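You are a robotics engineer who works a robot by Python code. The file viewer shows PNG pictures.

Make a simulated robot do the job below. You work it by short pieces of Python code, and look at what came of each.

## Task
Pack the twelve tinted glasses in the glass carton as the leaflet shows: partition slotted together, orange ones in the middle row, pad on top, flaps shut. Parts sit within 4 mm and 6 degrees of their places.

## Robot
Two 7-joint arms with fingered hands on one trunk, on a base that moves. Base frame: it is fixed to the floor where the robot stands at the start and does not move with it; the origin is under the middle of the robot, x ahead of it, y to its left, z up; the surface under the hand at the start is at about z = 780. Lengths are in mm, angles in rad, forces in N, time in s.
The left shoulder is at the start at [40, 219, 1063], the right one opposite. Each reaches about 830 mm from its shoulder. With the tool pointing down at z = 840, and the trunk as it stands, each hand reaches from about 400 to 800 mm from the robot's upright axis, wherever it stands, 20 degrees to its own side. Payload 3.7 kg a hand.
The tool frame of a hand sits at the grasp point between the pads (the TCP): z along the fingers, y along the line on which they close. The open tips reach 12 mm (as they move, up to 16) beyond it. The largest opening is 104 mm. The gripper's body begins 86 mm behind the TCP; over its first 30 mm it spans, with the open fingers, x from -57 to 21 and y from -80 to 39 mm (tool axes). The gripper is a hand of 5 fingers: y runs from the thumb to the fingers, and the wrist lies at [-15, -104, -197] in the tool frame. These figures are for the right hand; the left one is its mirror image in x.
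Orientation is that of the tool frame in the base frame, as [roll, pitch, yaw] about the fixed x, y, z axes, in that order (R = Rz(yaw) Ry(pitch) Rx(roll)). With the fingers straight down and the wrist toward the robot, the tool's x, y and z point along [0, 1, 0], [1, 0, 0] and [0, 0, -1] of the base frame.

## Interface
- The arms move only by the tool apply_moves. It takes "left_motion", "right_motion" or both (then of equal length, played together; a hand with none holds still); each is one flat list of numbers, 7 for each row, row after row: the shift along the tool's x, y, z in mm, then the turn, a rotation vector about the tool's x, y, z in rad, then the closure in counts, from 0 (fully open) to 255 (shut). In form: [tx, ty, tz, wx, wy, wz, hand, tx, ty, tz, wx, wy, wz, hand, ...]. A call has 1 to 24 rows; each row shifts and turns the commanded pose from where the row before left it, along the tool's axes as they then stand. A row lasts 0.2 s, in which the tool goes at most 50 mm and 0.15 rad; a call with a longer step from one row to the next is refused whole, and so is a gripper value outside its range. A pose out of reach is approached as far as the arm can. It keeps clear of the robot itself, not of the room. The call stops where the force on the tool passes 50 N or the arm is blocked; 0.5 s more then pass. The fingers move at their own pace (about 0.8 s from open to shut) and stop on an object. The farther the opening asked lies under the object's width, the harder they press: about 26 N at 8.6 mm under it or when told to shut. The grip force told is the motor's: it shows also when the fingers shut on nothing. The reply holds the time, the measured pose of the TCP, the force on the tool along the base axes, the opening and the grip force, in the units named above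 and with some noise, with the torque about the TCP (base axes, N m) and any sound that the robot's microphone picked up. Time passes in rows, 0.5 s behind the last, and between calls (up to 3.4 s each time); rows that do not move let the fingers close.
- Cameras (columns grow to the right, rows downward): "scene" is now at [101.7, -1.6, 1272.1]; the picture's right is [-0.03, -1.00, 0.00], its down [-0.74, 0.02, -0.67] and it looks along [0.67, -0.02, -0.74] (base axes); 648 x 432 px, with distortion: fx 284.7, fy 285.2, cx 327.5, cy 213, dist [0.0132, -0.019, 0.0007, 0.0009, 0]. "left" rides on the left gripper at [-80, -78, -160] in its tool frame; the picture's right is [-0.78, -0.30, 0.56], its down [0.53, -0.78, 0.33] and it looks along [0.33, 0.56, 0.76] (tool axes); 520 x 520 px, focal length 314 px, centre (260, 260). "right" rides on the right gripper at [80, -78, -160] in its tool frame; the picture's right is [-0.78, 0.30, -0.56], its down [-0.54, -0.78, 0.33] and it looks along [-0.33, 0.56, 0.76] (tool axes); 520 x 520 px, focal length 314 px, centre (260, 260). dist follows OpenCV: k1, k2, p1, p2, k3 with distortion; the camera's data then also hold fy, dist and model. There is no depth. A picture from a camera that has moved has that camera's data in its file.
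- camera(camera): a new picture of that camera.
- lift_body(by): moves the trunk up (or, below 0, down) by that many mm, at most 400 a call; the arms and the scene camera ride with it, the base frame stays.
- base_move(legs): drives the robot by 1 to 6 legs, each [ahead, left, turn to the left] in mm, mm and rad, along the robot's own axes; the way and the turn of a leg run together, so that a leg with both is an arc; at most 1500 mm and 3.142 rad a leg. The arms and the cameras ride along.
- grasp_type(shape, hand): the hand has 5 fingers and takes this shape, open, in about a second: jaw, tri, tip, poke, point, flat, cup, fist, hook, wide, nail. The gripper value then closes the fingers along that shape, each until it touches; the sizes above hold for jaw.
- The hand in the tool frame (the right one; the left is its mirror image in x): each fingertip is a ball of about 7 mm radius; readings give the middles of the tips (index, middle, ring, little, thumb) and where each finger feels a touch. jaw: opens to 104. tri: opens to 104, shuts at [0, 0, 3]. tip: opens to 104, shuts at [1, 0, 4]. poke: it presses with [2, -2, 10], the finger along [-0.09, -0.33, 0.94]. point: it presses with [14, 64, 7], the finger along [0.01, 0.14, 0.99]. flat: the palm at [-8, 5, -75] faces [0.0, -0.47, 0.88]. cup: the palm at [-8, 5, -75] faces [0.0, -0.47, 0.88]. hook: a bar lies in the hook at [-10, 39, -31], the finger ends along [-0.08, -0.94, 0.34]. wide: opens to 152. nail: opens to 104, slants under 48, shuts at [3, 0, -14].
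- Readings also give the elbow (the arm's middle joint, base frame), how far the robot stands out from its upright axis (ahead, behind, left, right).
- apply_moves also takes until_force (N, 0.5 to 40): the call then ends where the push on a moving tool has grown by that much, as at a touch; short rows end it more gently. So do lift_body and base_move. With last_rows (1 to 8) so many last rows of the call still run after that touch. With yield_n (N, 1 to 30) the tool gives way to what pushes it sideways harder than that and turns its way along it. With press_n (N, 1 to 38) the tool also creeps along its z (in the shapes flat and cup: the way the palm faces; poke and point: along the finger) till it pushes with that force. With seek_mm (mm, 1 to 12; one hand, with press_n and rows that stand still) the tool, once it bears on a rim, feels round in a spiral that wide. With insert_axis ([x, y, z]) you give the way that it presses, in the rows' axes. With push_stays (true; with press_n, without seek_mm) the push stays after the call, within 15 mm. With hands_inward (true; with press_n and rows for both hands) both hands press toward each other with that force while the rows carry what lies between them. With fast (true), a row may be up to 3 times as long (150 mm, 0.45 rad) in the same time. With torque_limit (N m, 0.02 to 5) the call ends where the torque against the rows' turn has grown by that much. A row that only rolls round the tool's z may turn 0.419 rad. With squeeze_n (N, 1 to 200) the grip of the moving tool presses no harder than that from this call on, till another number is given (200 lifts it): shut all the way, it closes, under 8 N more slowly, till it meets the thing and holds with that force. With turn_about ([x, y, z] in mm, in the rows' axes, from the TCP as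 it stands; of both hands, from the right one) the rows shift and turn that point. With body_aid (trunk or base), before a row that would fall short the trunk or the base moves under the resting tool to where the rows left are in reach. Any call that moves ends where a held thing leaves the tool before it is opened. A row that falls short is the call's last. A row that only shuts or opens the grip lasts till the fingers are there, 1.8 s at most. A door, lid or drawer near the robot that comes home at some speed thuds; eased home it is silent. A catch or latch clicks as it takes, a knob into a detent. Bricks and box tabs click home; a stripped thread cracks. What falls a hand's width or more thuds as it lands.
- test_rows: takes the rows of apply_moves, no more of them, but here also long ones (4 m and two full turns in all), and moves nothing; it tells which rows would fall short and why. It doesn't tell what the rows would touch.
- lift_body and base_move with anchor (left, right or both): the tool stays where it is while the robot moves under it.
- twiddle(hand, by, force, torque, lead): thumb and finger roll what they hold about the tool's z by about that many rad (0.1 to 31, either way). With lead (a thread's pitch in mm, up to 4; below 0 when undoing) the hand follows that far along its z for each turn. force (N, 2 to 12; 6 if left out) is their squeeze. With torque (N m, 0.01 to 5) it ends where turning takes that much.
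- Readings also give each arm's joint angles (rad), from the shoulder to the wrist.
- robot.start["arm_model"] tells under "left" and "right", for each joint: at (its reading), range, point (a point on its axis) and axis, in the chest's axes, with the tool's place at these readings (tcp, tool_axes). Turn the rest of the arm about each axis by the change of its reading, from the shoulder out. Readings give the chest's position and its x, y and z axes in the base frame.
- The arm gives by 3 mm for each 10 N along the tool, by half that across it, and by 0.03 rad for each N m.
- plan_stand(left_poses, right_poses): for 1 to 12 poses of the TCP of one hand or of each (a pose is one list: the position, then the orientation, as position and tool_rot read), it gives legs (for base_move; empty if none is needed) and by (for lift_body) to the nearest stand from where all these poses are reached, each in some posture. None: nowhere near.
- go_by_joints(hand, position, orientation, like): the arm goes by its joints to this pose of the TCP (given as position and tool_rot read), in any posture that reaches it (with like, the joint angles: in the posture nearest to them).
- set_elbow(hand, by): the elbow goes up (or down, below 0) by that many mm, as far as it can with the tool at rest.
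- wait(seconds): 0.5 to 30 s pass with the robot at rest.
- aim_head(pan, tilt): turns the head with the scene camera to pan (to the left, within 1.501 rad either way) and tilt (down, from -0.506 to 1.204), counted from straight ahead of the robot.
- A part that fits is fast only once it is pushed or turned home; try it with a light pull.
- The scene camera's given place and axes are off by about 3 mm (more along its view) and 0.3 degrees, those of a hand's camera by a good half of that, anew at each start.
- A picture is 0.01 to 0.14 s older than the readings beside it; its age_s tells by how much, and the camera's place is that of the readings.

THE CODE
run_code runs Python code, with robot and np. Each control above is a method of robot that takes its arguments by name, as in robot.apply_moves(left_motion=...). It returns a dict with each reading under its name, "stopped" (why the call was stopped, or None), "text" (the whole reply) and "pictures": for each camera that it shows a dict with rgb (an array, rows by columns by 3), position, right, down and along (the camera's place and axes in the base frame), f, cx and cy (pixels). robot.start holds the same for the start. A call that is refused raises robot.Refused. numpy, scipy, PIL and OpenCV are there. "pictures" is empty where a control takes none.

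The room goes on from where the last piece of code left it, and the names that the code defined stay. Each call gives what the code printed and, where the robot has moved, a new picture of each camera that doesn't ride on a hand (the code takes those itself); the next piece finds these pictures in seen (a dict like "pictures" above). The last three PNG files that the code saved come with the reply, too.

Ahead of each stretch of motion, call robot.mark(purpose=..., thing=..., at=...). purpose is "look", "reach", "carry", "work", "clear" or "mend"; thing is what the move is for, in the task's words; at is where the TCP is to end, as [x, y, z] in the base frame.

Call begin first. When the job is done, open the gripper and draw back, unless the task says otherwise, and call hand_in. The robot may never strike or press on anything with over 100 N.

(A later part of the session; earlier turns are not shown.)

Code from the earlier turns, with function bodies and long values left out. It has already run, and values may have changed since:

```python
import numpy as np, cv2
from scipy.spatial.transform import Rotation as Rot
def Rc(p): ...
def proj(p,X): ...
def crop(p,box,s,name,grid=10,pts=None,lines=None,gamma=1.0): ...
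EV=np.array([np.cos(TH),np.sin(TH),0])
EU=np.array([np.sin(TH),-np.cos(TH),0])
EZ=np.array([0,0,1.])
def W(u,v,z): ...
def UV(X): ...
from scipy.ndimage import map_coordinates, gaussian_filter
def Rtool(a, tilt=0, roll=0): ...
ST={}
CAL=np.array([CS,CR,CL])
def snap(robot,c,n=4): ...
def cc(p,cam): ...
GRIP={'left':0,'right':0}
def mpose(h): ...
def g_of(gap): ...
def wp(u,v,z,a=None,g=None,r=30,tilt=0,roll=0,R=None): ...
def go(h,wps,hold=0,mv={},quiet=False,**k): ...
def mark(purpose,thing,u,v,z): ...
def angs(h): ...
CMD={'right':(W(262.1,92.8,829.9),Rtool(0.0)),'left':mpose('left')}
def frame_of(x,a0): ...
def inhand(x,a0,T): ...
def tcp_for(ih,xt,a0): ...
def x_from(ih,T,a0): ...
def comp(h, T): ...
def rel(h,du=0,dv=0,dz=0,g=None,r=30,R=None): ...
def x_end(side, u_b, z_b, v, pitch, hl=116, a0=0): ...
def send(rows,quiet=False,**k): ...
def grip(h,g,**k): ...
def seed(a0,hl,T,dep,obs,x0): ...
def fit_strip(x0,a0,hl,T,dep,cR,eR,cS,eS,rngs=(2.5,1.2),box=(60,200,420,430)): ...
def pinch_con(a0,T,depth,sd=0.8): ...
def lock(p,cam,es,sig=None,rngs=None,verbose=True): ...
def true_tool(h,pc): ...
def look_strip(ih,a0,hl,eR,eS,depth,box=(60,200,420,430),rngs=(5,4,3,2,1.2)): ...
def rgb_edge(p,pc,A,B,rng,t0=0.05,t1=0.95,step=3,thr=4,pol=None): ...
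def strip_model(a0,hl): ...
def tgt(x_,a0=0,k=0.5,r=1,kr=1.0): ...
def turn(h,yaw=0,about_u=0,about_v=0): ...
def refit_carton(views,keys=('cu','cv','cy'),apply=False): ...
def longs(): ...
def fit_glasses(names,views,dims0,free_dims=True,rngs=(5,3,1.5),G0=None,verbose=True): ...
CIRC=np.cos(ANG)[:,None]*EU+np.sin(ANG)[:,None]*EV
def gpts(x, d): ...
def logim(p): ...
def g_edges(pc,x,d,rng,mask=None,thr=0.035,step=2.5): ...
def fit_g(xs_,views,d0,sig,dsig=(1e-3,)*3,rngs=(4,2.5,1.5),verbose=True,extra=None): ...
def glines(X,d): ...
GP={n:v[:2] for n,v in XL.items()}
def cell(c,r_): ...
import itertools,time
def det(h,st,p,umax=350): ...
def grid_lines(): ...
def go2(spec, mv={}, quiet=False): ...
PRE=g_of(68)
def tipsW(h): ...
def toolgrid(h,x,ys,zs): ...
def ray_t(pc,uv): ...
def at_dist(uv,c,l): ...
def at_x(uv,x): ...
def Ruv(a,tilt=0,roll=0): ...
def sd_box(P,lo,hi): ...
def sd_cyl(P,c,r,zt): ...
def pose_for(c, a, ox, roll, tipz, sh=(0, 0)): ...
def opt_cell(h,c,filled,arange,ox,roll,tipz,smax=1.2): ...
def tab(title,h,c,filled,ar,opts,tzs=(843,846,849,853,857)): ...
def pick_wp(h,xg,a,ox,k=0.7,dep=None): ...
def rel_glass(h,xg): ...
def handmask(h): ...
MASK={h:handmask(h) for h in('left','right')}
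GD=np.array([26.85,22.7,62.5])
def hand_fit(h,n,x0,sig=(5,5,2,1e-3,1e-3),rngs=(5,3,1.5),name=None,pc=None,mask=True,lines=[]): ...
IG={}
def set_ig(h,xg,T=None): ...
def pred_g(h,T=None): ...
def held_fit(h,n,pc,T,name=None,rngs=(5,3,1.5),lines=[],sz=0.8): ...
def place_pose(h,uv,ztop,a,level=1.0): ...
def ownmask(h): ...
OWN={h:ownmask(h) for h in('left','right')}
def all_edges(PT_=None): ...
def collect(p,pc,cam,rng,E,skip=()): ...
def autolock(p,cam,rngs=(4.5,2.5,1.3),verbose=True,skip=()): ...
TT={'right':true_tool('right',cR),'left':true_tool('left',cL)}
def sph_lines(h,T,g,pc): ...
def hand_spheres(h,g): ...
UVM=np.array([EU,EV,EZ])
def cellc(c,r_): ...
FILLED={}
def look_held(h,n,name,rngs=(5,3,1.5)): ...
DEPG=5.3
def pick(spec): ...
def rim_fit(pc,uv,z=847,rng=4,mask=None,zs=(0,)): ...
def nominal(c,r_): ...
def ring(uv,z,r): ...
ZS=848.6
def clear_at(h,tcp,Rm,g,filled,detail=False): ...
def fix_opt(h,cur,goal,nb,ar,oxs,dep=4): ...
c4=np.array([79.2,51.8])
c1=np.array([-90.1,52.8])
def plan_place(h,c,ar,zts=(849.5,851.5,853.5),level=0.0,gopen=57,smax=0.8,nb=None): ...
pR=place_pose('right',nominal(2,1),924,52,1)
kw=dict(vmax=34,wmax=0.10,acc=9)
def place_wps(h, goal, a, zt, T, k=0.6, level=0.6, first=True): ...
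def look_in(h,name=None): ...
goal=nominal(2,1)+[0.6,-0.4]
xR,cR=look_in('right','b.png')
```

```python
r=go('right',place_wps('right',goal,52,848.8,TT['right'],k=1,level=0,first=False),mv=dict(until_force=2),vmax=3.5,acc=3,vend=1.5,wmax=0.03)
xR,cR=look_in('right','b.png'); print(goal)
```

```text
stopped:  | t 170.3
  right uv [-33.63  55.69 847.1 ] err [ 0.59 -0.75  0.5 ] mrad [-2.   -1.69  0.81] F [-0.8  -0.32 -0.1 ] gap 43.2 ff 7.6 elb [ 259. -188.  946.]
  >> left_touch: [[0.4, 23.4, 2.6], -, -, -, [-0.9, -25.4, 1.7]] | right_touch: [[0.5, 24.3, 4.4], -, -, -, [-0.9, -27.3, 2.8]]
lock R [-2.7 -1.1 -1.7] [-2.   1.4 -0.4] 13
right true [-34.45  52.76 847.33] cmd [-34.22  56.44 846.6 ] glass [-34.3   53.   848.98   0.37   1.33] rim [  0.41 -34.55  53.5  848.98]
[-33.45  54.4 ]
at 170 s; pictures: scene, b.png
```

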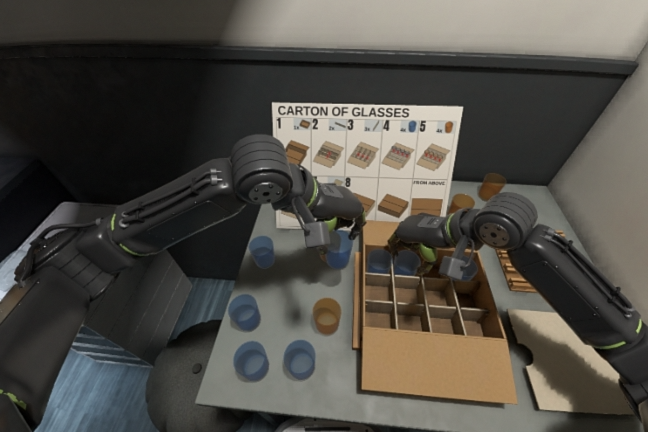

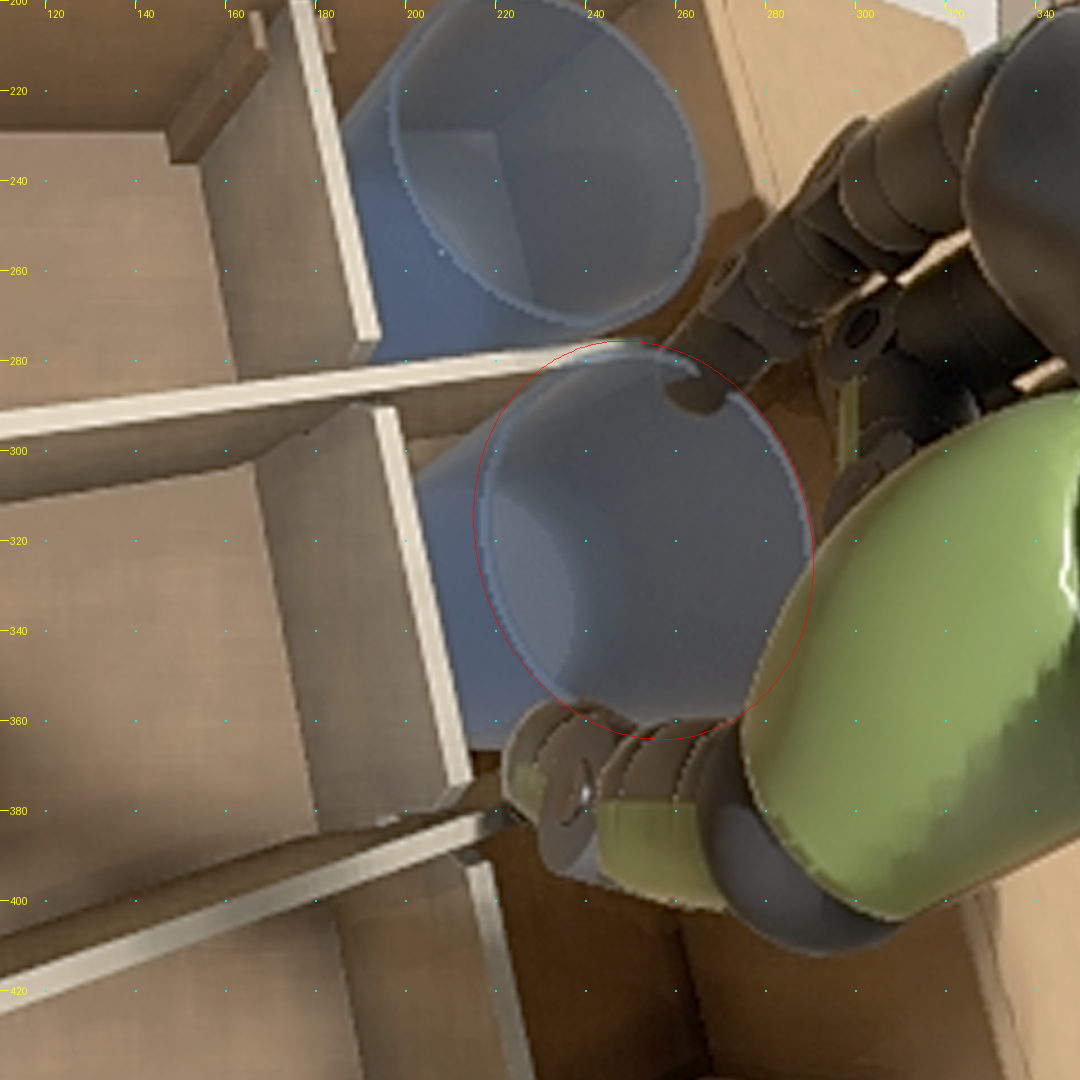

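```python
mark('clear','blue glass',*nominal(2,1),875)
r=grip('right',g_of(57))
c4=np.array([80.0,52.0]); R0=Ruv(42); t=np.r_[c4,866]+9*R0[:,0]+1*R0[:,1]
mark('mend','blue glass',*t)
r=go('right',[rel('right',dz=20,r=8),rel('right',dz=36,du=15,r=20),wp(t[0]-8,t[1],882,a=42,g=g_of(56),r=12),wp(*t,a=42,g=g_of(56))],acc=9,vmax=30)
def look_cells(h,cs,name=None,box=None):
    pc=autolock(snap(robot,h,3),h[0].upper(),verbose=False); T=TT[h]=true_tool(h,pc); print(h,'true',UV(T[0]),'cmd',UV(CMD[h][0])); L=[]; out={}
    for c in cs:
        b=rim_fit(pc,FILLED.get(c,nominal(*c)),z=ZS,mask=OWN[h])[0]; out[c]=np.array(b[1:3]); print(c,'score',b[0],'at',out[c],'off',out[c]-nominal(*c)); L.append(ring(out[c],ZS,26.85))
    if name: crop(pc,box or ((60,140,360,440) if h=='right' else (160,140,460,440)),4,name,lines=L,gamma=0.7,grid=20)
    return out,pc
o,cR=look_cells('right',[(4,1),(2,1),(1,1)],'b.png')
```

```text
stopped:  | t 171.6
  right uv [-33.12  55.67 848.7 ] err [ 1.1  -0.77  2.1 ] mrad [-1.64 -4.5   4.81] F [ 1.62 -2.24 -0.2 ] gap 57.1 ff 0.1 elb [ 259. -188.  946.]
  >> left_mean force: [-0.16, -0.03, -0.6] | left_touch: [[0.1, 23.8, 3.3], -, -, -, [-0.7, -25.4, 1.9]] | right_mean force: [-0.69, -0.66, -0.16] | right_touch: [[-4.2, 43.8, -6.2], -, -, -, -]
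stopped:  | t 173.6
  right uv [ 73.54  46.72 867.  ] err [0.9 0.  1. ] mrad [4.89 4.42 3.55] F [0.7  0.35 0.6 ] gap 56.8 ff 0.0 elb [ 331. -253. 1004.]
  >> left_touch: [[0.4, 23.8, 3.1], -, -, -, [-0.9, -25.2, 2.3]]
lock R [-2.3  0.8 -1. ] [ 1.6  2.9 -0.1] 15
right true [ 73.46  44.78 866.59] cmd [ 72.64  46.72 866.  ]
(4, 1) score 0.669 at [79.2  52.55] off [-5.35 -2.48]
(2, 1) score 0.594 at [-33.05  54.05] off [ 1.   -0.75]
(1, 1) score 0.668 at [-90.85  52.55] off [ 2.5  -2.13]
at 174 s; pictures: scene, b.png
```

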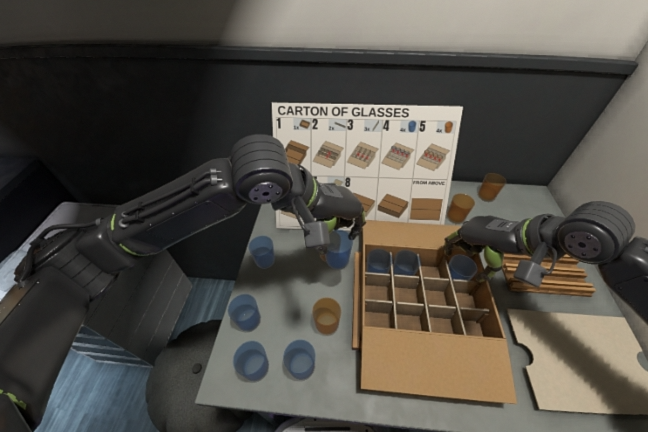

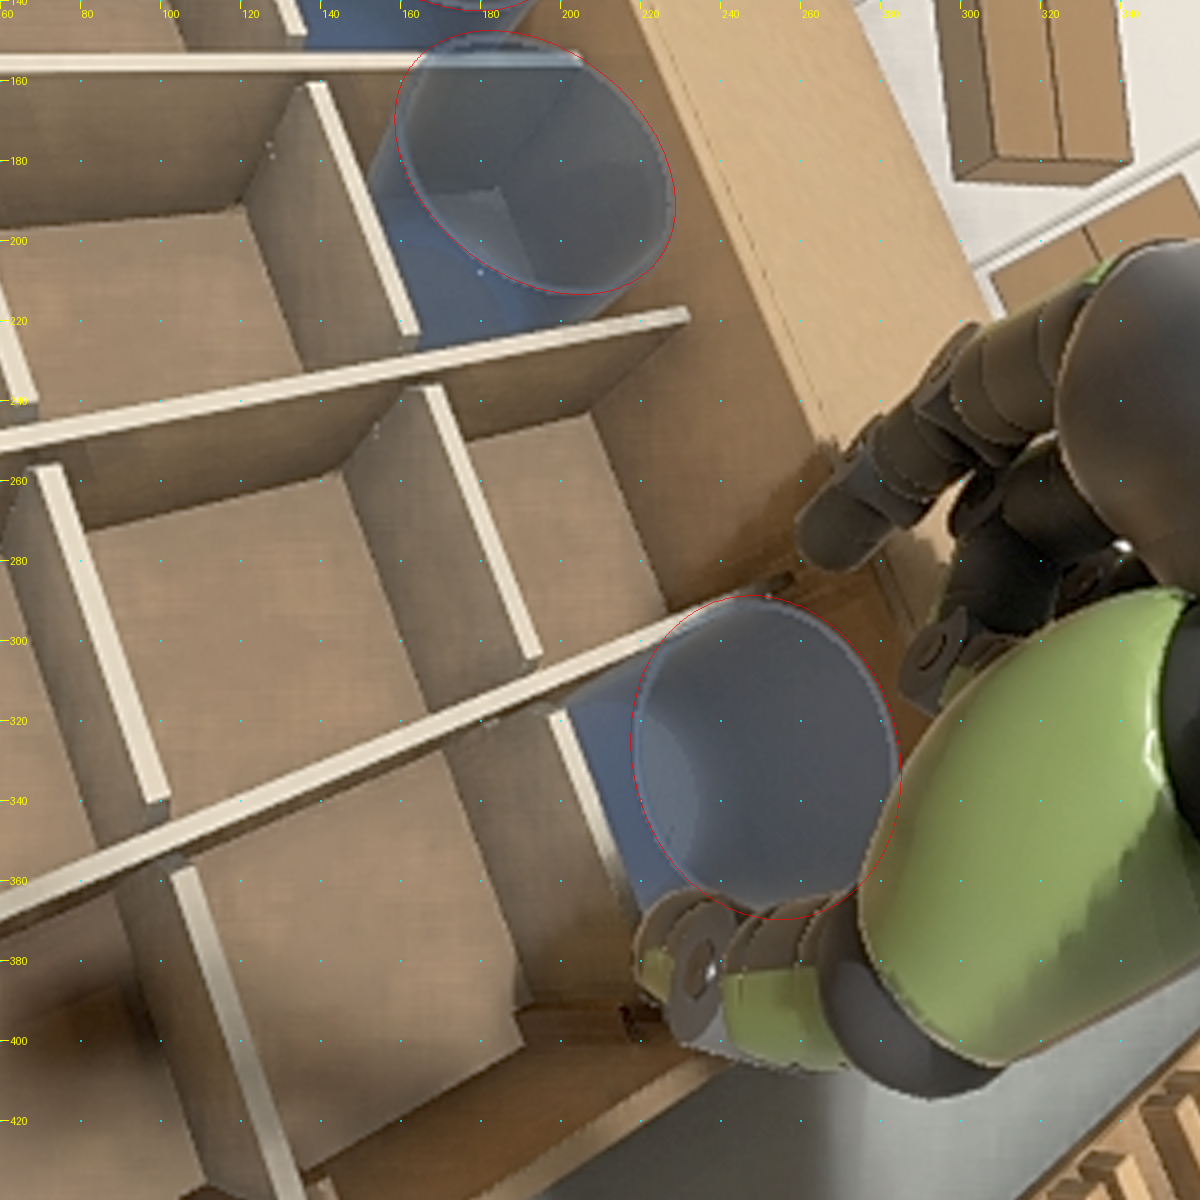

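```python
c4=o[(4,1)]; FILLED[(2,1)]=o[(2,1)]; FILLED[(1,1)]=(o[(1,1)]*2+c1)/3
t=W(*np.r_[c4,ZS-4.8+3.5])+9*Rtool(42)[:,0]+0.5*Rtool(42)[:,1]
mark('mend','blue glass',*UV(t))
p1=t+(CMD['right'][0]-TT['right'][0])
r=go('right',[dict(p=p1+13*EZ,r=2),dict(p=p1)],mv=dict(until_force=2),vmax=5,acc=3,vend=2.5)
o,cR=look_cells('right',[(4,1)],'b.png'); T=TT['right']; print('in tool',T[1].T@(W(*o[(4,1)],ZS)-T[0]))
```

```text
stopped:  | t 175.2
  right uv [ 71.31  48.59 847.5 ] err [-0.05 -0.25  0.79] mrad [2.74 3.82 3.54] F [ 0.1  -0.44  0.7 ] gap 56.8 ff 0.1 elb [ 325. -254.  992.]
  >> left_touch: [[-0.2, 23.8, 3.2], -, -, -, [-0.6, -25.8, 1.8]]
lock R [-3.1  0.9 -1.2] [ 2.4  1.9 -0.7] 15
right true [ 70.83  45.75 846.68] cmd [ 71.36  48.84 846.71]
(4, 1) score 0.63 at [78.95 52.8 ] off [-5.6  -2.23]
in tool [-10.75  -0.23  -1.92]
at 175 s; pictures: scene, b.png
```

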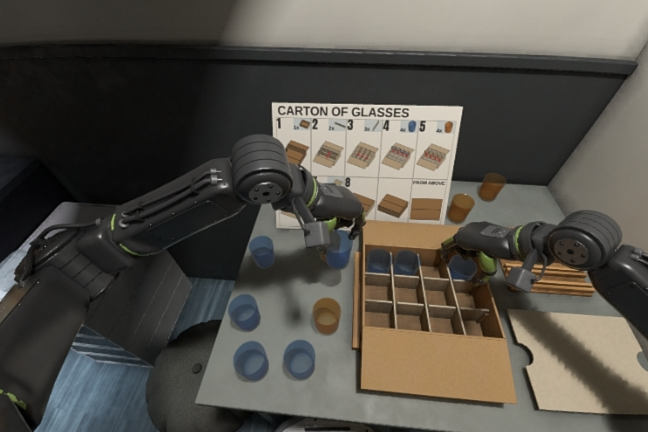

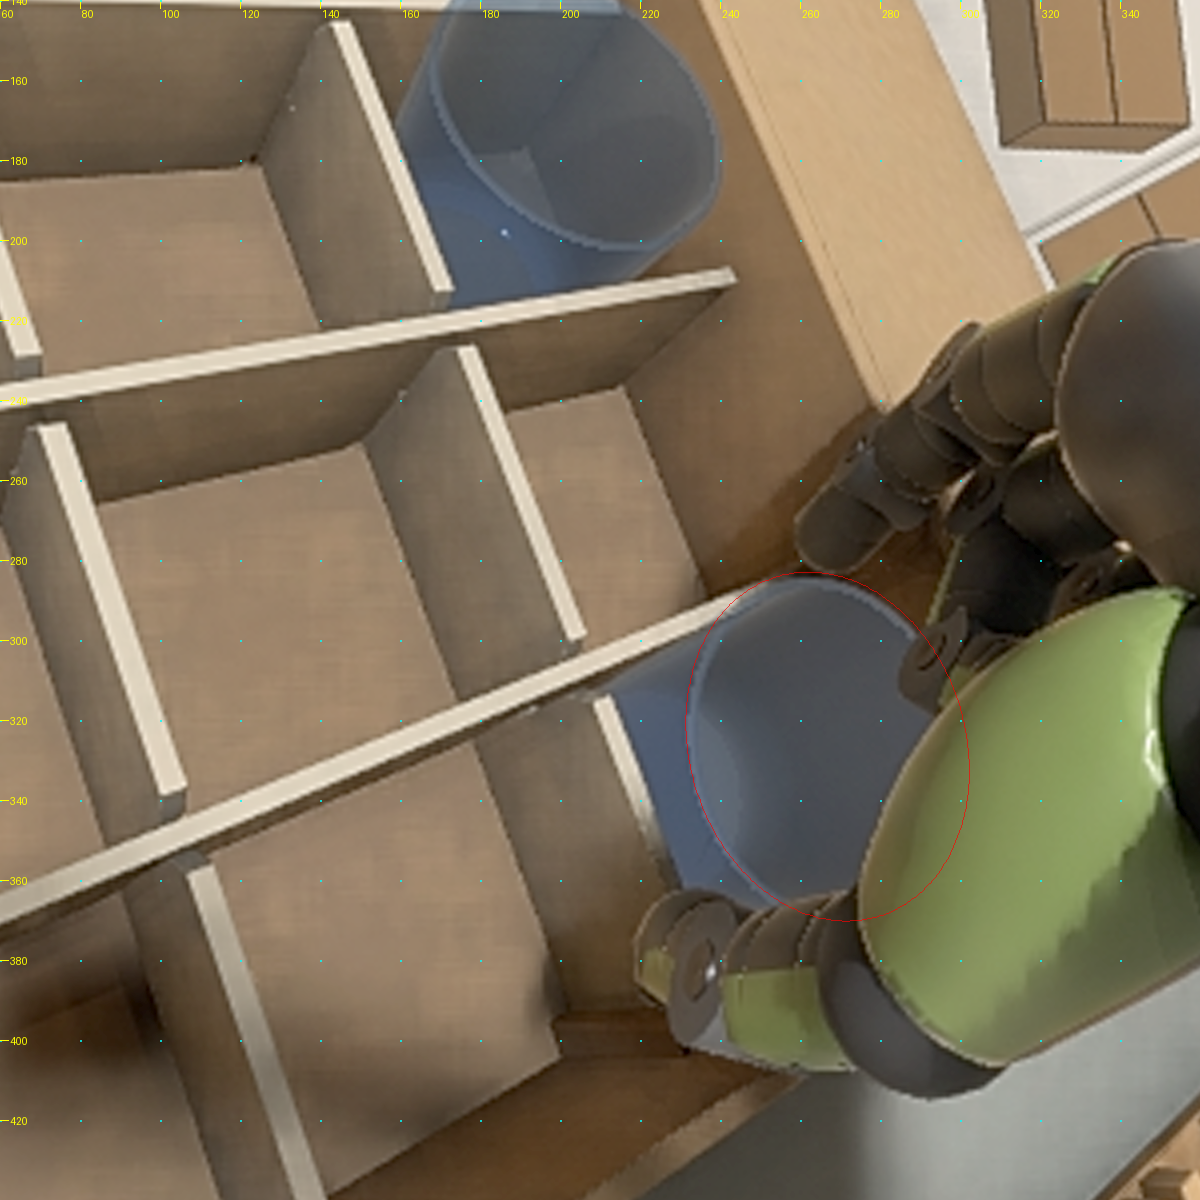

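```python
r=send({'right':[-2.0,0,0,0,0,0,float(GRIP['right']),0,0,0,0,0,0,255.]},squeeze_n=8)
o,cR=look_cells('right',[(4,1)]); T=TT['right']; set_ig('right',np.r_[o[(4,1)],ZS,0,0],T); print(IG['right'])
d=nominal(4,1)-[0.2,0.2]-o[(4,1)]; R1=CMD['right'][1]@Rot.from_rotvec([0,np.radians(-2.5),0]).as_matrix()
mark('mend','blue glass',*(UV(CMD['right'][0])+np.r_[d,0]))
r=go('right',[rel('right',dz=2.5,r=1),rel('right',du=d[0],dv=d[1],dz=2.5,R=R1,r=1),rel('right',du=d[0],dv=d[1],dz=0.3,R=R1)],mv=dict(until_force=3),vmax=3.5,acc=3,vend=2,wmax=0.03)
xR,cR=look_in('right','b.png'); print(nominal(4,1))
```

```text
stopped:  | t 176.7
  right uv [ 72.96  49.43 846.9 ] err [ 0.11 -0.75  0.19] mrad [2.74 3.82 3.54] F [ 0.08 -0.53 -0.2 ] gap 43.5 ff 8.2 elb [ 322. -254.  994.]
  >> left_touch: [[-0.6, 24.7, 2.3], -, -, -, [-1.0, -26.2, 2.2]] | right_touch: [[-1.3, 22.8, 2.3], -, -, -, [-1.0, -25.1, 2.4]]
lock R [-2.6  1.1 -2.1] [ 0.6  1.2 -1.7] 15
right true [ 73.27  46.14 846.86] cmd [ 72.85  50.18 846.71]
(4, 1) score 0.65 at [79.45 53.8 ] off [-5.1  -1.23]
(array([-9.73,  1.52, -1.72]), array([ 0.  , -0.01,  1.  ]))
stopped:  | t 177.9
  right uv [ 78.96  50.87 847.7 ] err [ 1.21 -0.34  0.69] mrad [-2.    3.09  2.57] F [-0.49  0.53  0.3 ] gap 43.9 ff 7.7 elb [ 326. -255.  996.]
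  >> left_touch: [[-0.2, 24.6, 2.8], -, -, -, [-0.5, -25.1, 2.1]] | right_touch: [[0.0, 23.7, 2.6], -, -, -, [-1.1, -24.8, 1.7]]
lock R [-2.2 -0.4 -2.1] [-0.3  2.7  0.6] 15
right true [ 78.26  48.38 848.37] cmd [ 77.75  51.21 847.01] glass [ 84.41  55.96 850.51   1.87   1.45] rim [  0.71  85.41  53.21 850.51]
[84.55 55.03]
at 178 s; pictures: scene, b.png
```

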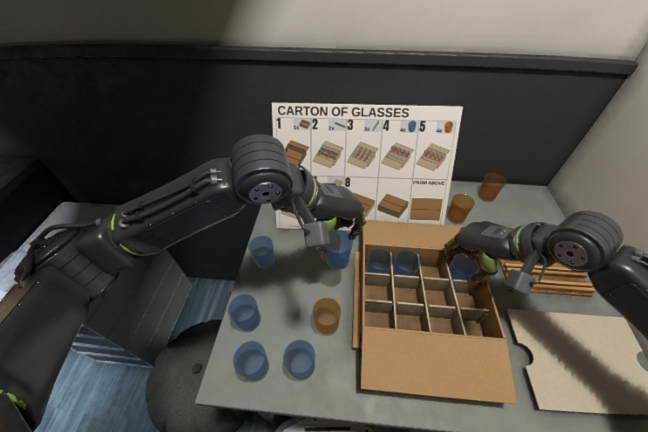

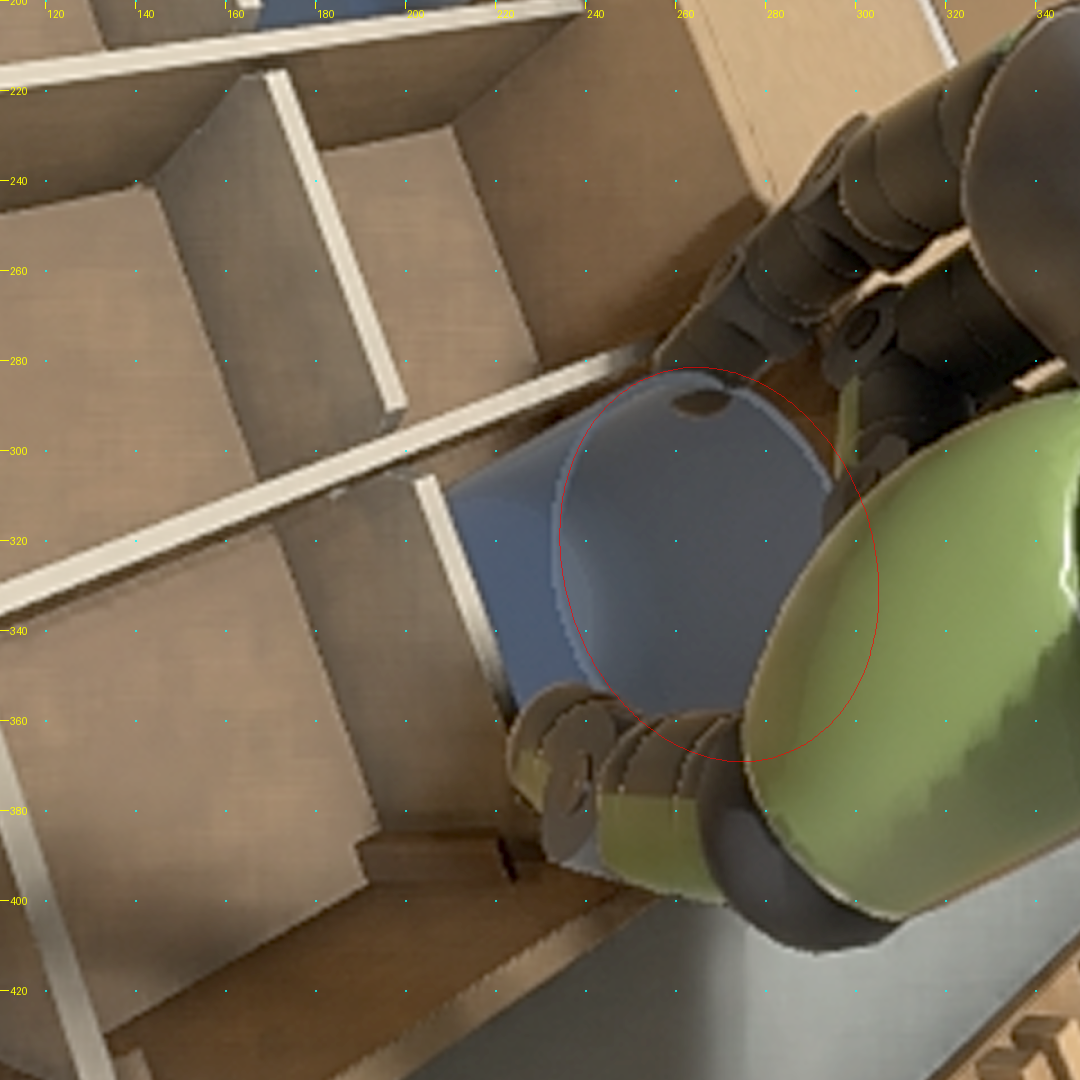

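```python
from scipy.optimize import minimize
def ring_score(pc,x,mask=None,side=0.0):
    LG=logim(pc); c=W(*x[:3]); ax=-EZ+np.radians(x[3])*EU+np.radians(x[4])*EV; ax/=np.linalg.norm(ax)
    ci=CIRC-np.outer(CIRC@ax,ax); ci/=np.linalg.norm(ci,axis=1)[:,None]
    q0,q1,q2=[proj(pc,c+r_*ci) for r_ in(25.9,28.0,23.6)]
    ok=(q1.min(1)>1)&(q1[:,0]<LG[0].shape[1]-2)&(q1[:,1]<LG[0].shape[0]-2)
    if mask is not None: ok[ok]=mask[q0[ok,1].astype(int),q0[ok,0].astype(int)]==0
    f=lambda q: np.array([map_coordinates(C,[q[ok,1],q[ok,0]],order=1) for C in LG]).mean(0)
    return np.mean(np.tanh((f(q0)-(f(q1)+f(q2))/2)/0.3))
def held_ring(h,pc,T,x0,name=None):
    ft=ST[h+'_fingertips']; y0=(ft[0][1]+ft[4][1]+1)/2; xh=UVM@T[1][:,0]; out=[]
    for tl in range(-6,9,2):
        tv=tl*xh[:2]/np.linalg.norm(xh[:2])*(1 if h=='right' else -1)
        s=minimize(lambda y:-ring_score(pc,np.r_[y,tv],MASK[h])+0.004*(y[2]-x0[2])**2,x0[:3],method='Nelder-Mead',options=dict(initial_simplex=x0[:3]+np.r_[np.zeros((1,3)),1.2*np.eye(3)],xatol=0.05,fatol=1e-4))
        out.append((-s.fun,tl,np.r_[s.x,tv])); print(tl,round(-s.fun,3),s.x,'bottom',s.x[:2]+np.radians(tv)*63,'in tool',T[1].T@(W(*s.x)-T[0]))
    b=max(out,key=lambda t:t[0])[2]
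    if name: crop(pc,(180,250,320,390) if h=='right' else (200,250,340,390),8,name,lines=glines({'a':b},GD),gamma=0.7,grid=20)
    return b
b=held_ring('right',cR,TT['right'],np.array([85,53.5,850,0,0.]),'b.png')
```

```text
-6 0.569 [ 85.31  53.77 851.35] bottom [90.21 58.19] in tool [-8.96 -0.71 -2.61]
-4 0.584 [ 85.2   53.41 851.38] bottom [88.46 56.35] in tool [-8.64 -0.9  -2.65]
-2 0.586 [ 85.15  52.89 851.62] bottom [86.78 54.36] in tool [-8.26 -1.26 -2.9 ]
0 0.579 [ 85.03  52.58 851.6 ] bottom [85.03 52.58] in tool [-7.97 -1.41 -2.9 ]
2 0.604 [ 84.34  54.19 848.53] bottom [82.7  52.72] in tool [-8.4   0.25  0.2 ]
4 0.597 [ 84.22  53.44 849.06] bottom [80.95 50.49] in tool [-7.83 -0.23 -0.36]
6 0.579 [ 84.13  52.67 849.5 ] bottom [79.23 48.25] in tool [-7.27 -0.74 -0.82]
8 0.374 [ 85.63  54.74 849.4 ] bottom [79.09 48.84] in tool [-9.76 -0.21 -0.62]
at 178 s; pictures: b.png
```

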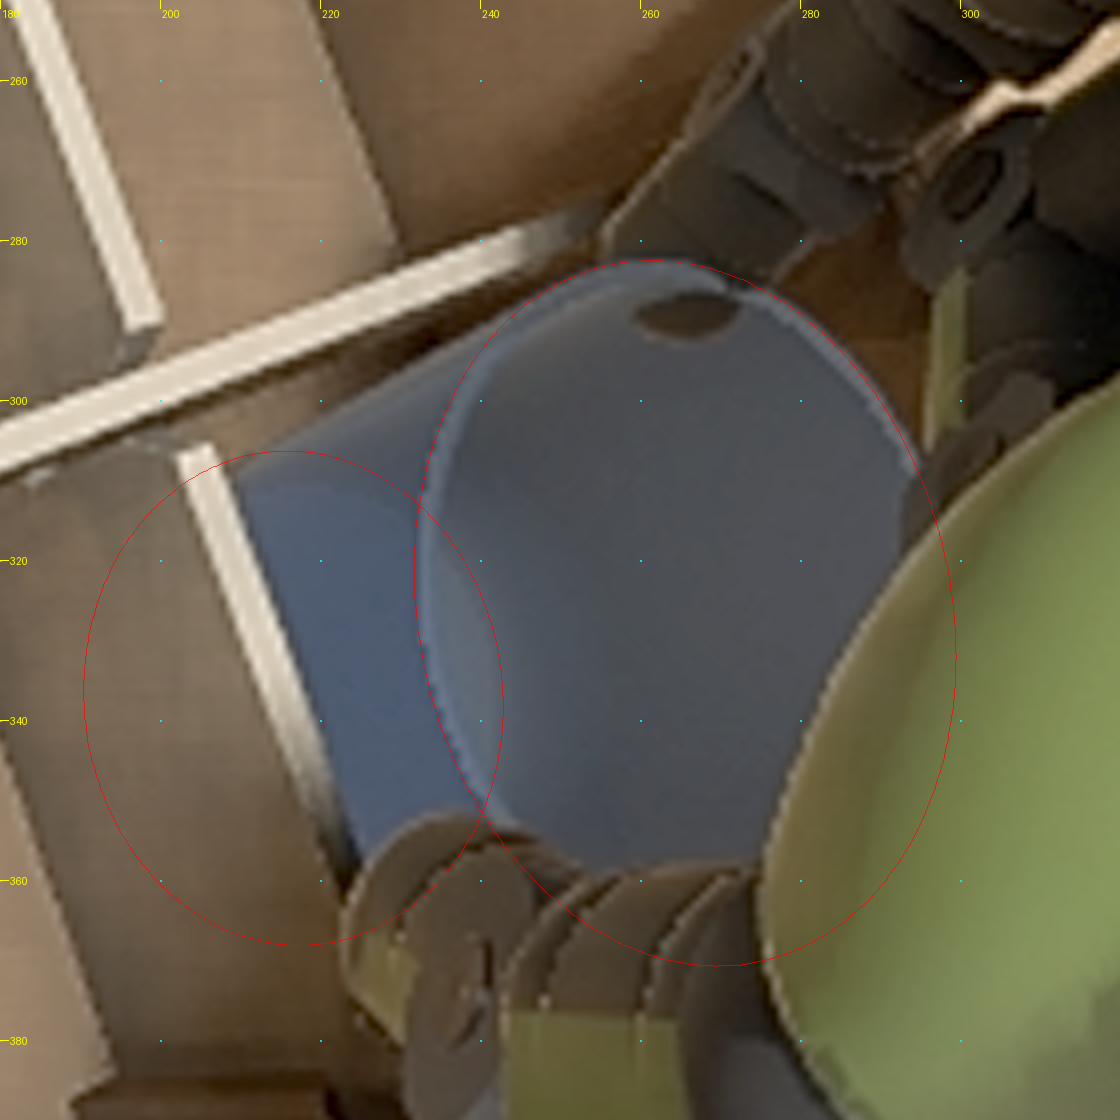

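```python
R1=CMD['right'][1]@Rot.from_rotvec([0,np.radians(-2.5),0]).as_matrix()
r=go('right',[rel('right',dz=2,r=0.7),rel('right',du=0.0,dv=0.9,dz=2,R=R1,r=0.7),rel('right',du=0.0,dv=0.9,dz=0,R=R1)],mv=dict(until_force=3),vmax=3.5,acc=3,vend=2.5,wmax=0.04)
mark('clear','blue glass',*UV(CMD['right'][0]+25*EZ))
r=grip('right',g_of(52))
r=go('right',[rel('right',du=-0.5,dv=-0.5,dz=24)],acc=8)
o,cR=look_cells('right',[(4,1),(2,1),(1,1)],'b.png')
```

```text
stopped:  | t 178.8
  right uv [ 77.81  51.25 847.6 ] err [ 0.07 -0.86  0.59] mrad [1.74 1.93 2.77] F [ 0.46 -0.21 -0.6 ] gap 43.9 ff 7.4 elb [ 326. -255.  996.]
  >> left_touch: [[0.2, 23.8, 3.1], -, -, -, [-1.3, -25.7, 2.1]] | right_touch: [[-1.8, 23.6, 2.7], -, -, -, [-0.9, -24.8, 2.4]]
stopped:  | t 179.8
  right uv [ 77.53  50.91 847.2 ] err [-0.22 -1.2   0.19] mrad [1.74 1.93 2.77] F [ 0.25 -0.68  0.4 ] gap 49.9 ff 0.0 elb [ 326. -255.  996.]
  >> left_mean force: [0.23, -0.1, -0.42] | left_touch: [[-0.1, 23.9, 3.3], -, -, -, [-0.8, -26.5, 2.4]] | right_mean force: [-0.07, -0.02, -0.38] | right_touch: [[-2.5, 43.0, -6.9], -, -, -, -]
stopped:  | t 180.9
  right uv [ 80.14  51.1  872.8 ] err [ 2.9  -0.51  1.79] mrad [0.26 0.59 2.6 ] F [-0.16 -0.68  0.3 ] gap 52.2 ff 0.1 elb [ 331. -251. 1005.]
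  >> left_touch: [[-0.1, 24.4, 3.6], -, -, -, [-1.3, -25.9, 2.0]]
lock R [-2.4  0.9 -2. ] [-1.1  3.1 -0.8] 15
right true [ 80.69  48.24 872.83] cmd [ 77.25  51.61 871.01]
(4, 1) score 0.937 at [83.95 52.55] off [-0.6  -2.48]
(2, 1) score 0.582 at [-33.05  54.05] off [ 1.   -0.75]
(1, 1) score 0.742 at [-90.35  52.13] off [ 3.   -2.55]
at 181 s; pictures: scene, b.png
```

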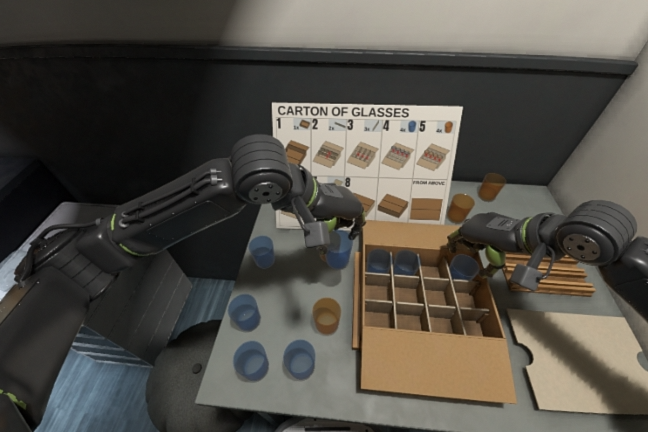

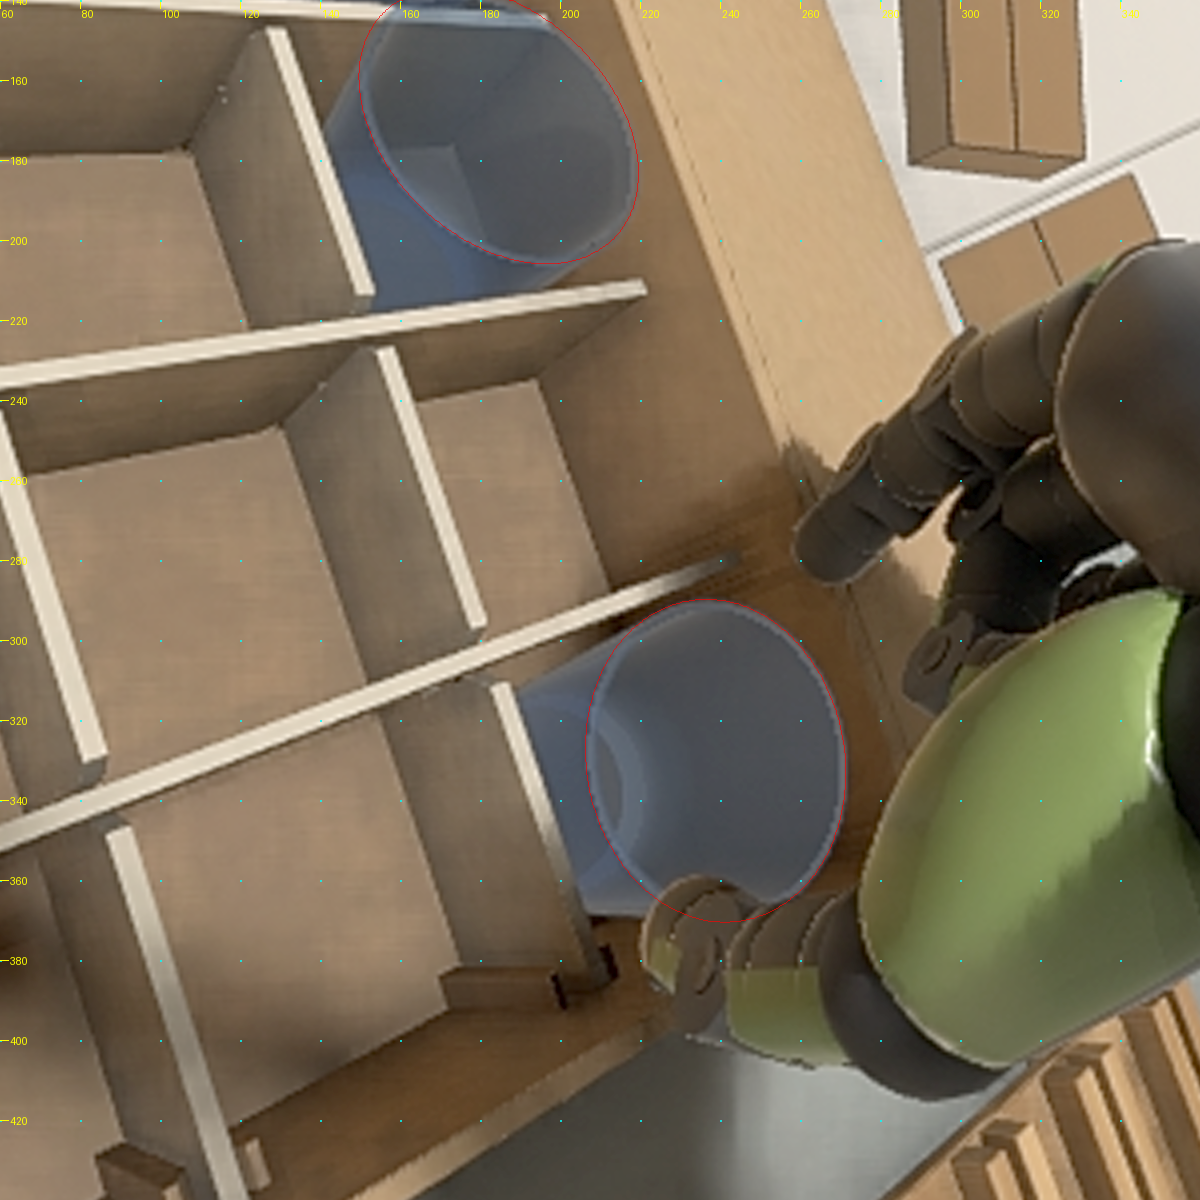

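```python
FILLED[(4,1)]=o[(4,1)]; FILLED[(1,1)]=np.array([-90.5,52.5]); GP['O4']=np.array([226.6,339.0])
plan_place('left',(3,1),range(-66,-40,2),zts=(849.5,851.5))
pL=place_pose('left',nominal(3,1),924,-54,1)
mark('carry','blue glass',*UV(pL[0]))
kw=dict(vmax=34,wmax=0.10,acc=9)
r=go2({'right':([rel('right',dz=40,du=20,dv=20,g=PRE,r=30),wp(200,230,918,a=10,g=PRE,r=70),wp(*GP['O4'],902,a=0,g=PRE,r=20),wp(*GP['O4'],878,a=0,g=PRE)],dict(acc=12)),
       'left':([dict(p=pL[0]+14*EZ,R=pL[1],r=14),dict(p=pL[0],R=pL[1])],kw,3)})
xL,cL=look_held('left','B2','a.png')
xR,cR=hand_fit('right','O4',np.r_[GP['O4'],843,0,0],sig=(5,5,1,1e-3,1e-3),name='b.png')
```

```text
left (3, 1) 849.5 1.3 -52 (0, 0) {'wall': [2.1, 40.7], 'part': [1.4, 1.3], 'nb': [2.9, 3.1]} {'wall': [0.1, 44.3], 'part': [0.3, 0.3], 'nb': [1.8, 1.8]}
left (3, 1) 851.5 2.5 -52 (0, -0.8) {'wall': [3.3, 41.5], 'part': [3.2, 3.2], 'nb': [3.0, 4.1]} {'wall': [1.1, 45.1], 'part': [2.3, 2.3], 'nb': [1.7, 2.7]}
rows 13
stopped:  | t 184.6
  right uv [227.48 337.52 877.6 ] err [ 0.88 -1.48 -0.4 ] mrad [ 0.6   2.   -2.42] F [-0.65 -0.15  0.2 ] gap 66.0 ff 0.0 elb [ 203.  -60. 1044.]
  left uv [ 25.73  52.34 923.3 ] err [-0.6  -1.44  2.69] mrad [ 2.82 -0.6  -5.11] F [-0.13  1.16 -0.6 ] gap 45.1 ff 7.8 elb [-352.  -58. 1087.]
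  >> left_touch: [[-0.2, 24.2, 2.8], -, -, -, [-1.5, -26.1, 2.8]]
lock L [ 1.5  0.8 -2.7] [-1.9 -0.4  0.9] 15
left true [ 24.26  49.57 924.37] cmd [ 26.33  53.78 920.61]
 B2:0.0/0.2(67)
left B2 top [ 23.76  48.37 927.55] tilt [0.18 0.27] bottom [23.96 48.67] in tool [-0.74 -1.17 -3.15] [1.01 1.52]
 O4:-0.0/0.2(93)
right O4 [227.07 335.46 843.25   0.     0.  ] in tool [ 0.34 -2.08 34.35]
at 185 s; pictures: scene, a.png, b.png
```

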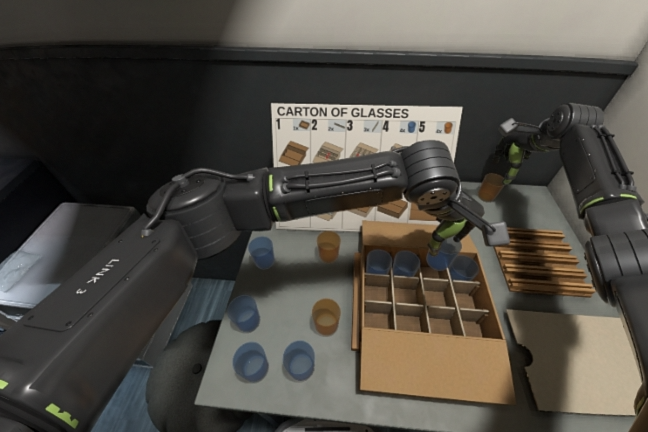

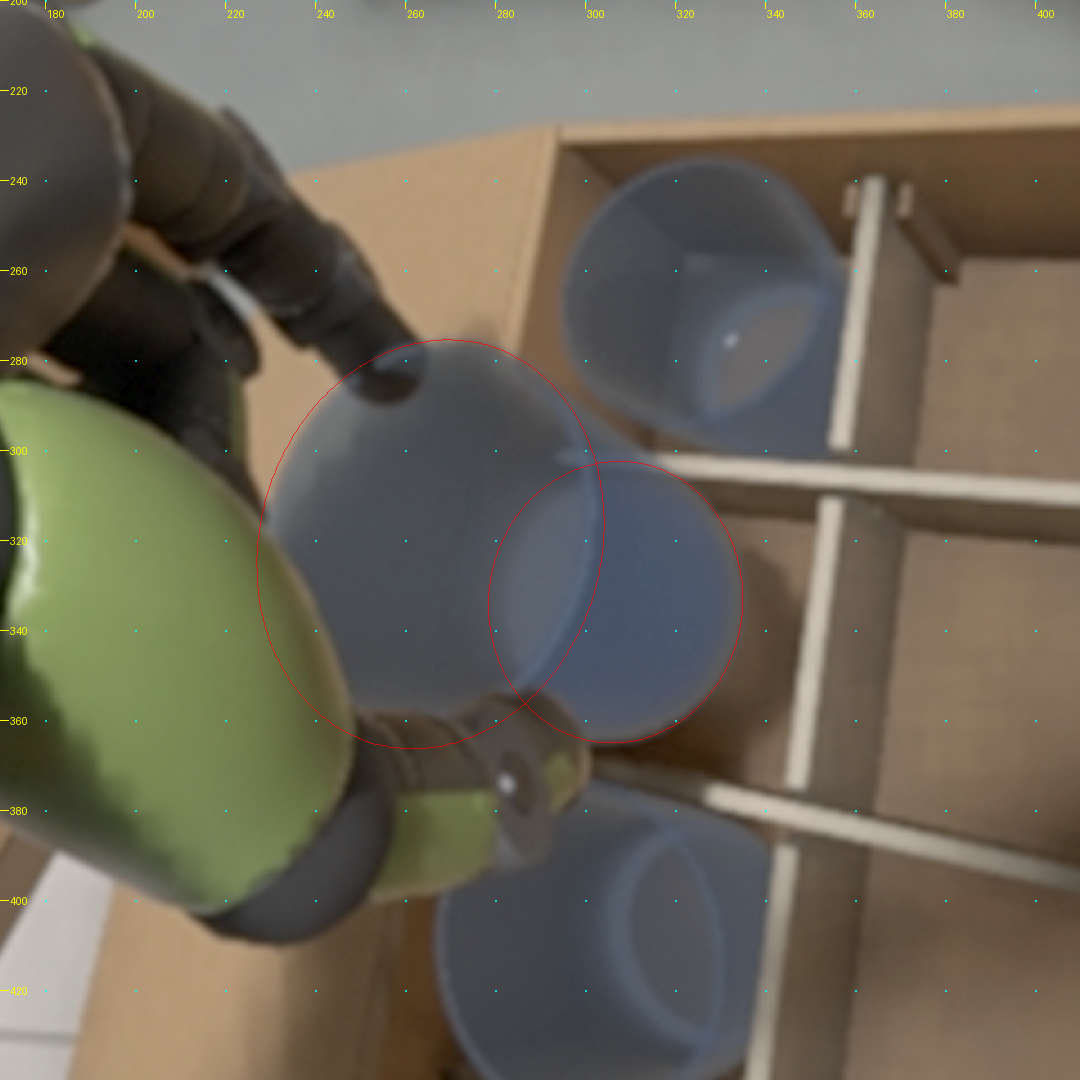

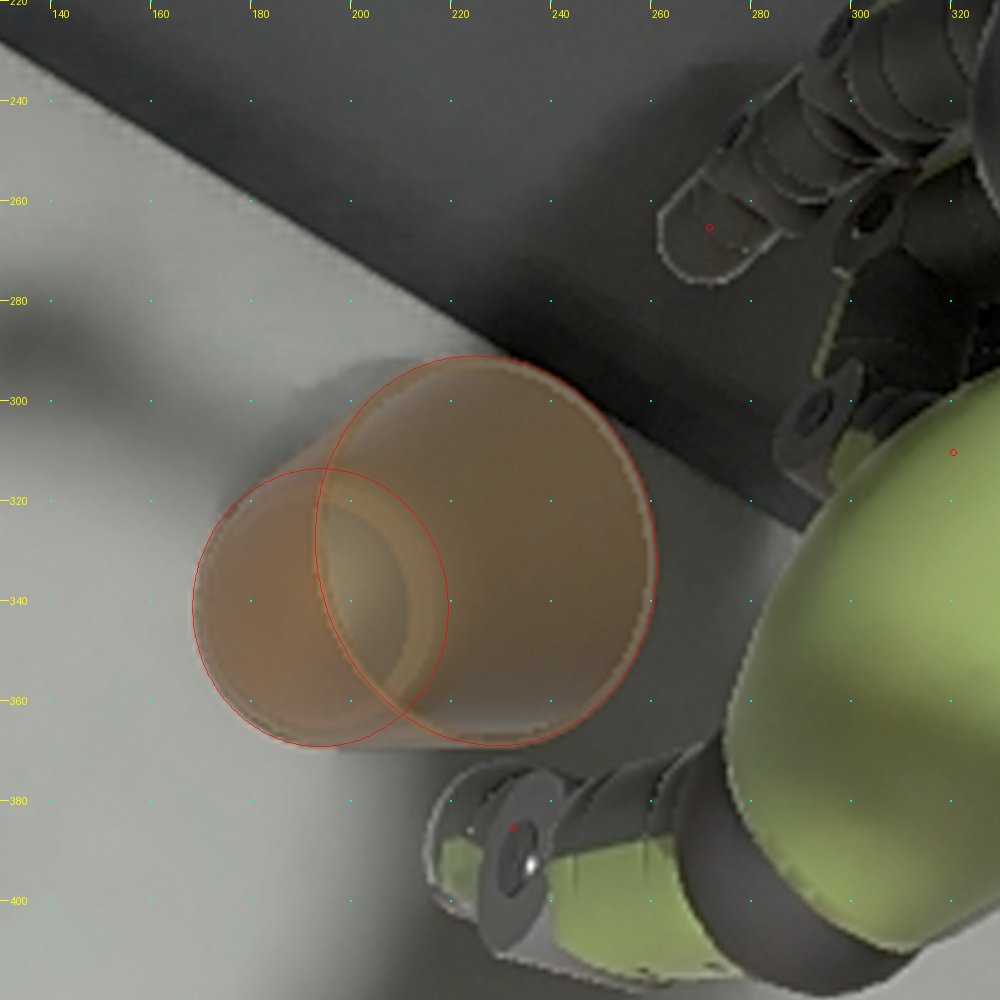

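```python
MOUNT={}
for h in('left','right'):
    P_=[];A_=[]
    for i in range(16):
        r=robot.camera(camera=h); q=r['pictures'][h]
        if h+'_position' in r: p=np.array(r[h+'_position']); R_=Rot.from_euler('xyz',r[h+'_tool_rot']).as_matrix()
        else: p,R_=mpose(h)
        q=cc(q,h[0].upper()); P_.append(R_.T@(q['position']-p)); A_.append(Rot.from_matrix(R_.T@Rc(q).T).as_quat())
    print(h,h+'_position' in r,np.mean(P_,0),np.std(P_,0),'cam sd',np.std([Rot.from_quat(a).as_rotvec() for a in A_],0)*1000)
    MOUNT[h]=(np.mean(P_,0),Rot.from_quat(A_).mean().as_matrix()); print(MOUNT[h][1].T)
print(list(r.keys()))
```

```text
left False [ -80.27  -77.12 -158.02] [0. 0. 0.] cam sd [0. 0. 0.]
[[-0.78 -0.3   0.56]
 [ 0.54 -0.78  0.33]
 [ 0.33  0.56  0.76]]
right False [  82.1   -80.56 -160.18] [0. 0. 0.] cam sd [0. 0. 0.]
[[-0.78  0.29 -0.56]
 [-0.53 -0.78  0.34]
 [-0.33  0.56  0.76]]
['stopped', 'text', 'taken', 'pictures']
at 185 s; pictures: none, as the robot has not moved
```

```python
MQ={h:[] for h in('left','right')}
def add_mount(h,q,R_): MQ[h].append(Rot.from_matrix(R_.T@Rc(q).T).as_quat())
for h in MQ:
    q=robot.start['pictures'][h]; R_=Rot.from_euler('xyz',robot.start[h+'_tool_rot']).as_matrix(); add_mount(h,q,R_)
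    print(h,'start',R_.T@(np.array(q['position'])-robot.start[h+'_position']))
    add_mount(h,robot.camera(camera=h)['pictures'][h],mpose(h)[1])
Mx=np.diag([-1,1,1.])
def mount(h):
    # both hands are mirror images: pool their samples
    o='left' if h=='right' else 'right'
    Rn=Rot.from_quat(MQ[h]+[Rot.from_matrix(Mx@Rot.from_quat(a).as_matrix()@Mx).as_quat() for a in MQ[o]]).mean().as_matrix()
    c=CAL['SRL'.index(h[0].upper())]; pn=np.array([80. if h=='right' else -80.,-78,-160])
    return pn+Rn@c[:3],Rn@Rot.from_rotvec(c[3:6]).as_matrix()
for h in MQ: print(h,mount(h)[0],[np.round(1000*Rot.from_matrix(mount(h)[1].T@Rot.from_quat(a).as_matrix()).as_rotvec(),1) for a in MQ[h]])
def true_tool(h,pc):
    pm,Rm=mount(h); R_=Rc(pc).T@Rm.T; return pc['position']-R_@pm,R_
def hand_fit(h,n,x0,sig=(5,5,2,1e-3,1e-3),rngs=(5,3,1.5),name=None,pc=None,mask=True,lines=[]):
    if pc is None: q=snap(robot,h,3); add_mount(h,q,mpose(h)[1]); pc=cc(q,h[0].upper())
    X,_=fit_g({n:np.array(x0,float)},[(pc,[n],MASK[h] if mask else None)],GD,list(sig),rngs=rngs); T=TT[h]=true_tool(h,pc)
    if name: crop(pc,(130,220,330,420) if h=='right' else (190,220,390,420),5,name,lines=glines(X,GD)+lines,gamma=0.7,grid=20)
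    print(h,n,X[n],'in tool',rel_glass(h,X[n]),'cam-tool minus read',UV(T[0])-UV(mpose(h)[0])); return X[n],pc
def rel_glass(h,xg): return TT[h][1].T@(W(*xg[:3])-TT[h][0])
def pick_wp(h,xg,a,ox,k=0.75,dep=None):
    R0=Rtool(a); t=W(xg[0],xg[1],xg[2]-(dep or DEPG)+3.5)+ox*R0[:,0]+0.5*R0[:,1]
    return t+k*(CMD[h][0]-TT[h][0]),R0,t
TT['left']=true_tool('left',cL); print(UV(TT['left'][0])); set_ig('left',xL,TT['left']); print(IG['left'])
xR,cR=hand_fit('right','O4',xR,sig=(5,5,1,1e-3,1e-3),pc=cR)
```

```text
left start [ -79.05  -76.85 -159.36]
right start [  80.64  -76.6  -160.93]
left [ -80.27  -78.04 -160.43] [array([ 1.8, -0.2, -2.7]), array([-1.9, -0.9, -4.6])]
right [  80.29  -79.96 -160.7 ] [array([-3.4,  0.5, -4.8]), array([-1.5,  1.1, -3.9])]
[ 24.84  49.97 921.86]
(array([-0.75, -1.93, -5.64]), array([0.02, 0.03, 1.  ]))
 O4:-0.0/0.2(94)
right O4 [227.05 335.45 843.28   0.     0.  ] in tool [-1.33 -1.55 33.88] cam-tool minus read [-1.7  -0.56 -0.44]
at 185 s; pictures: none, as the robot has not moved
```

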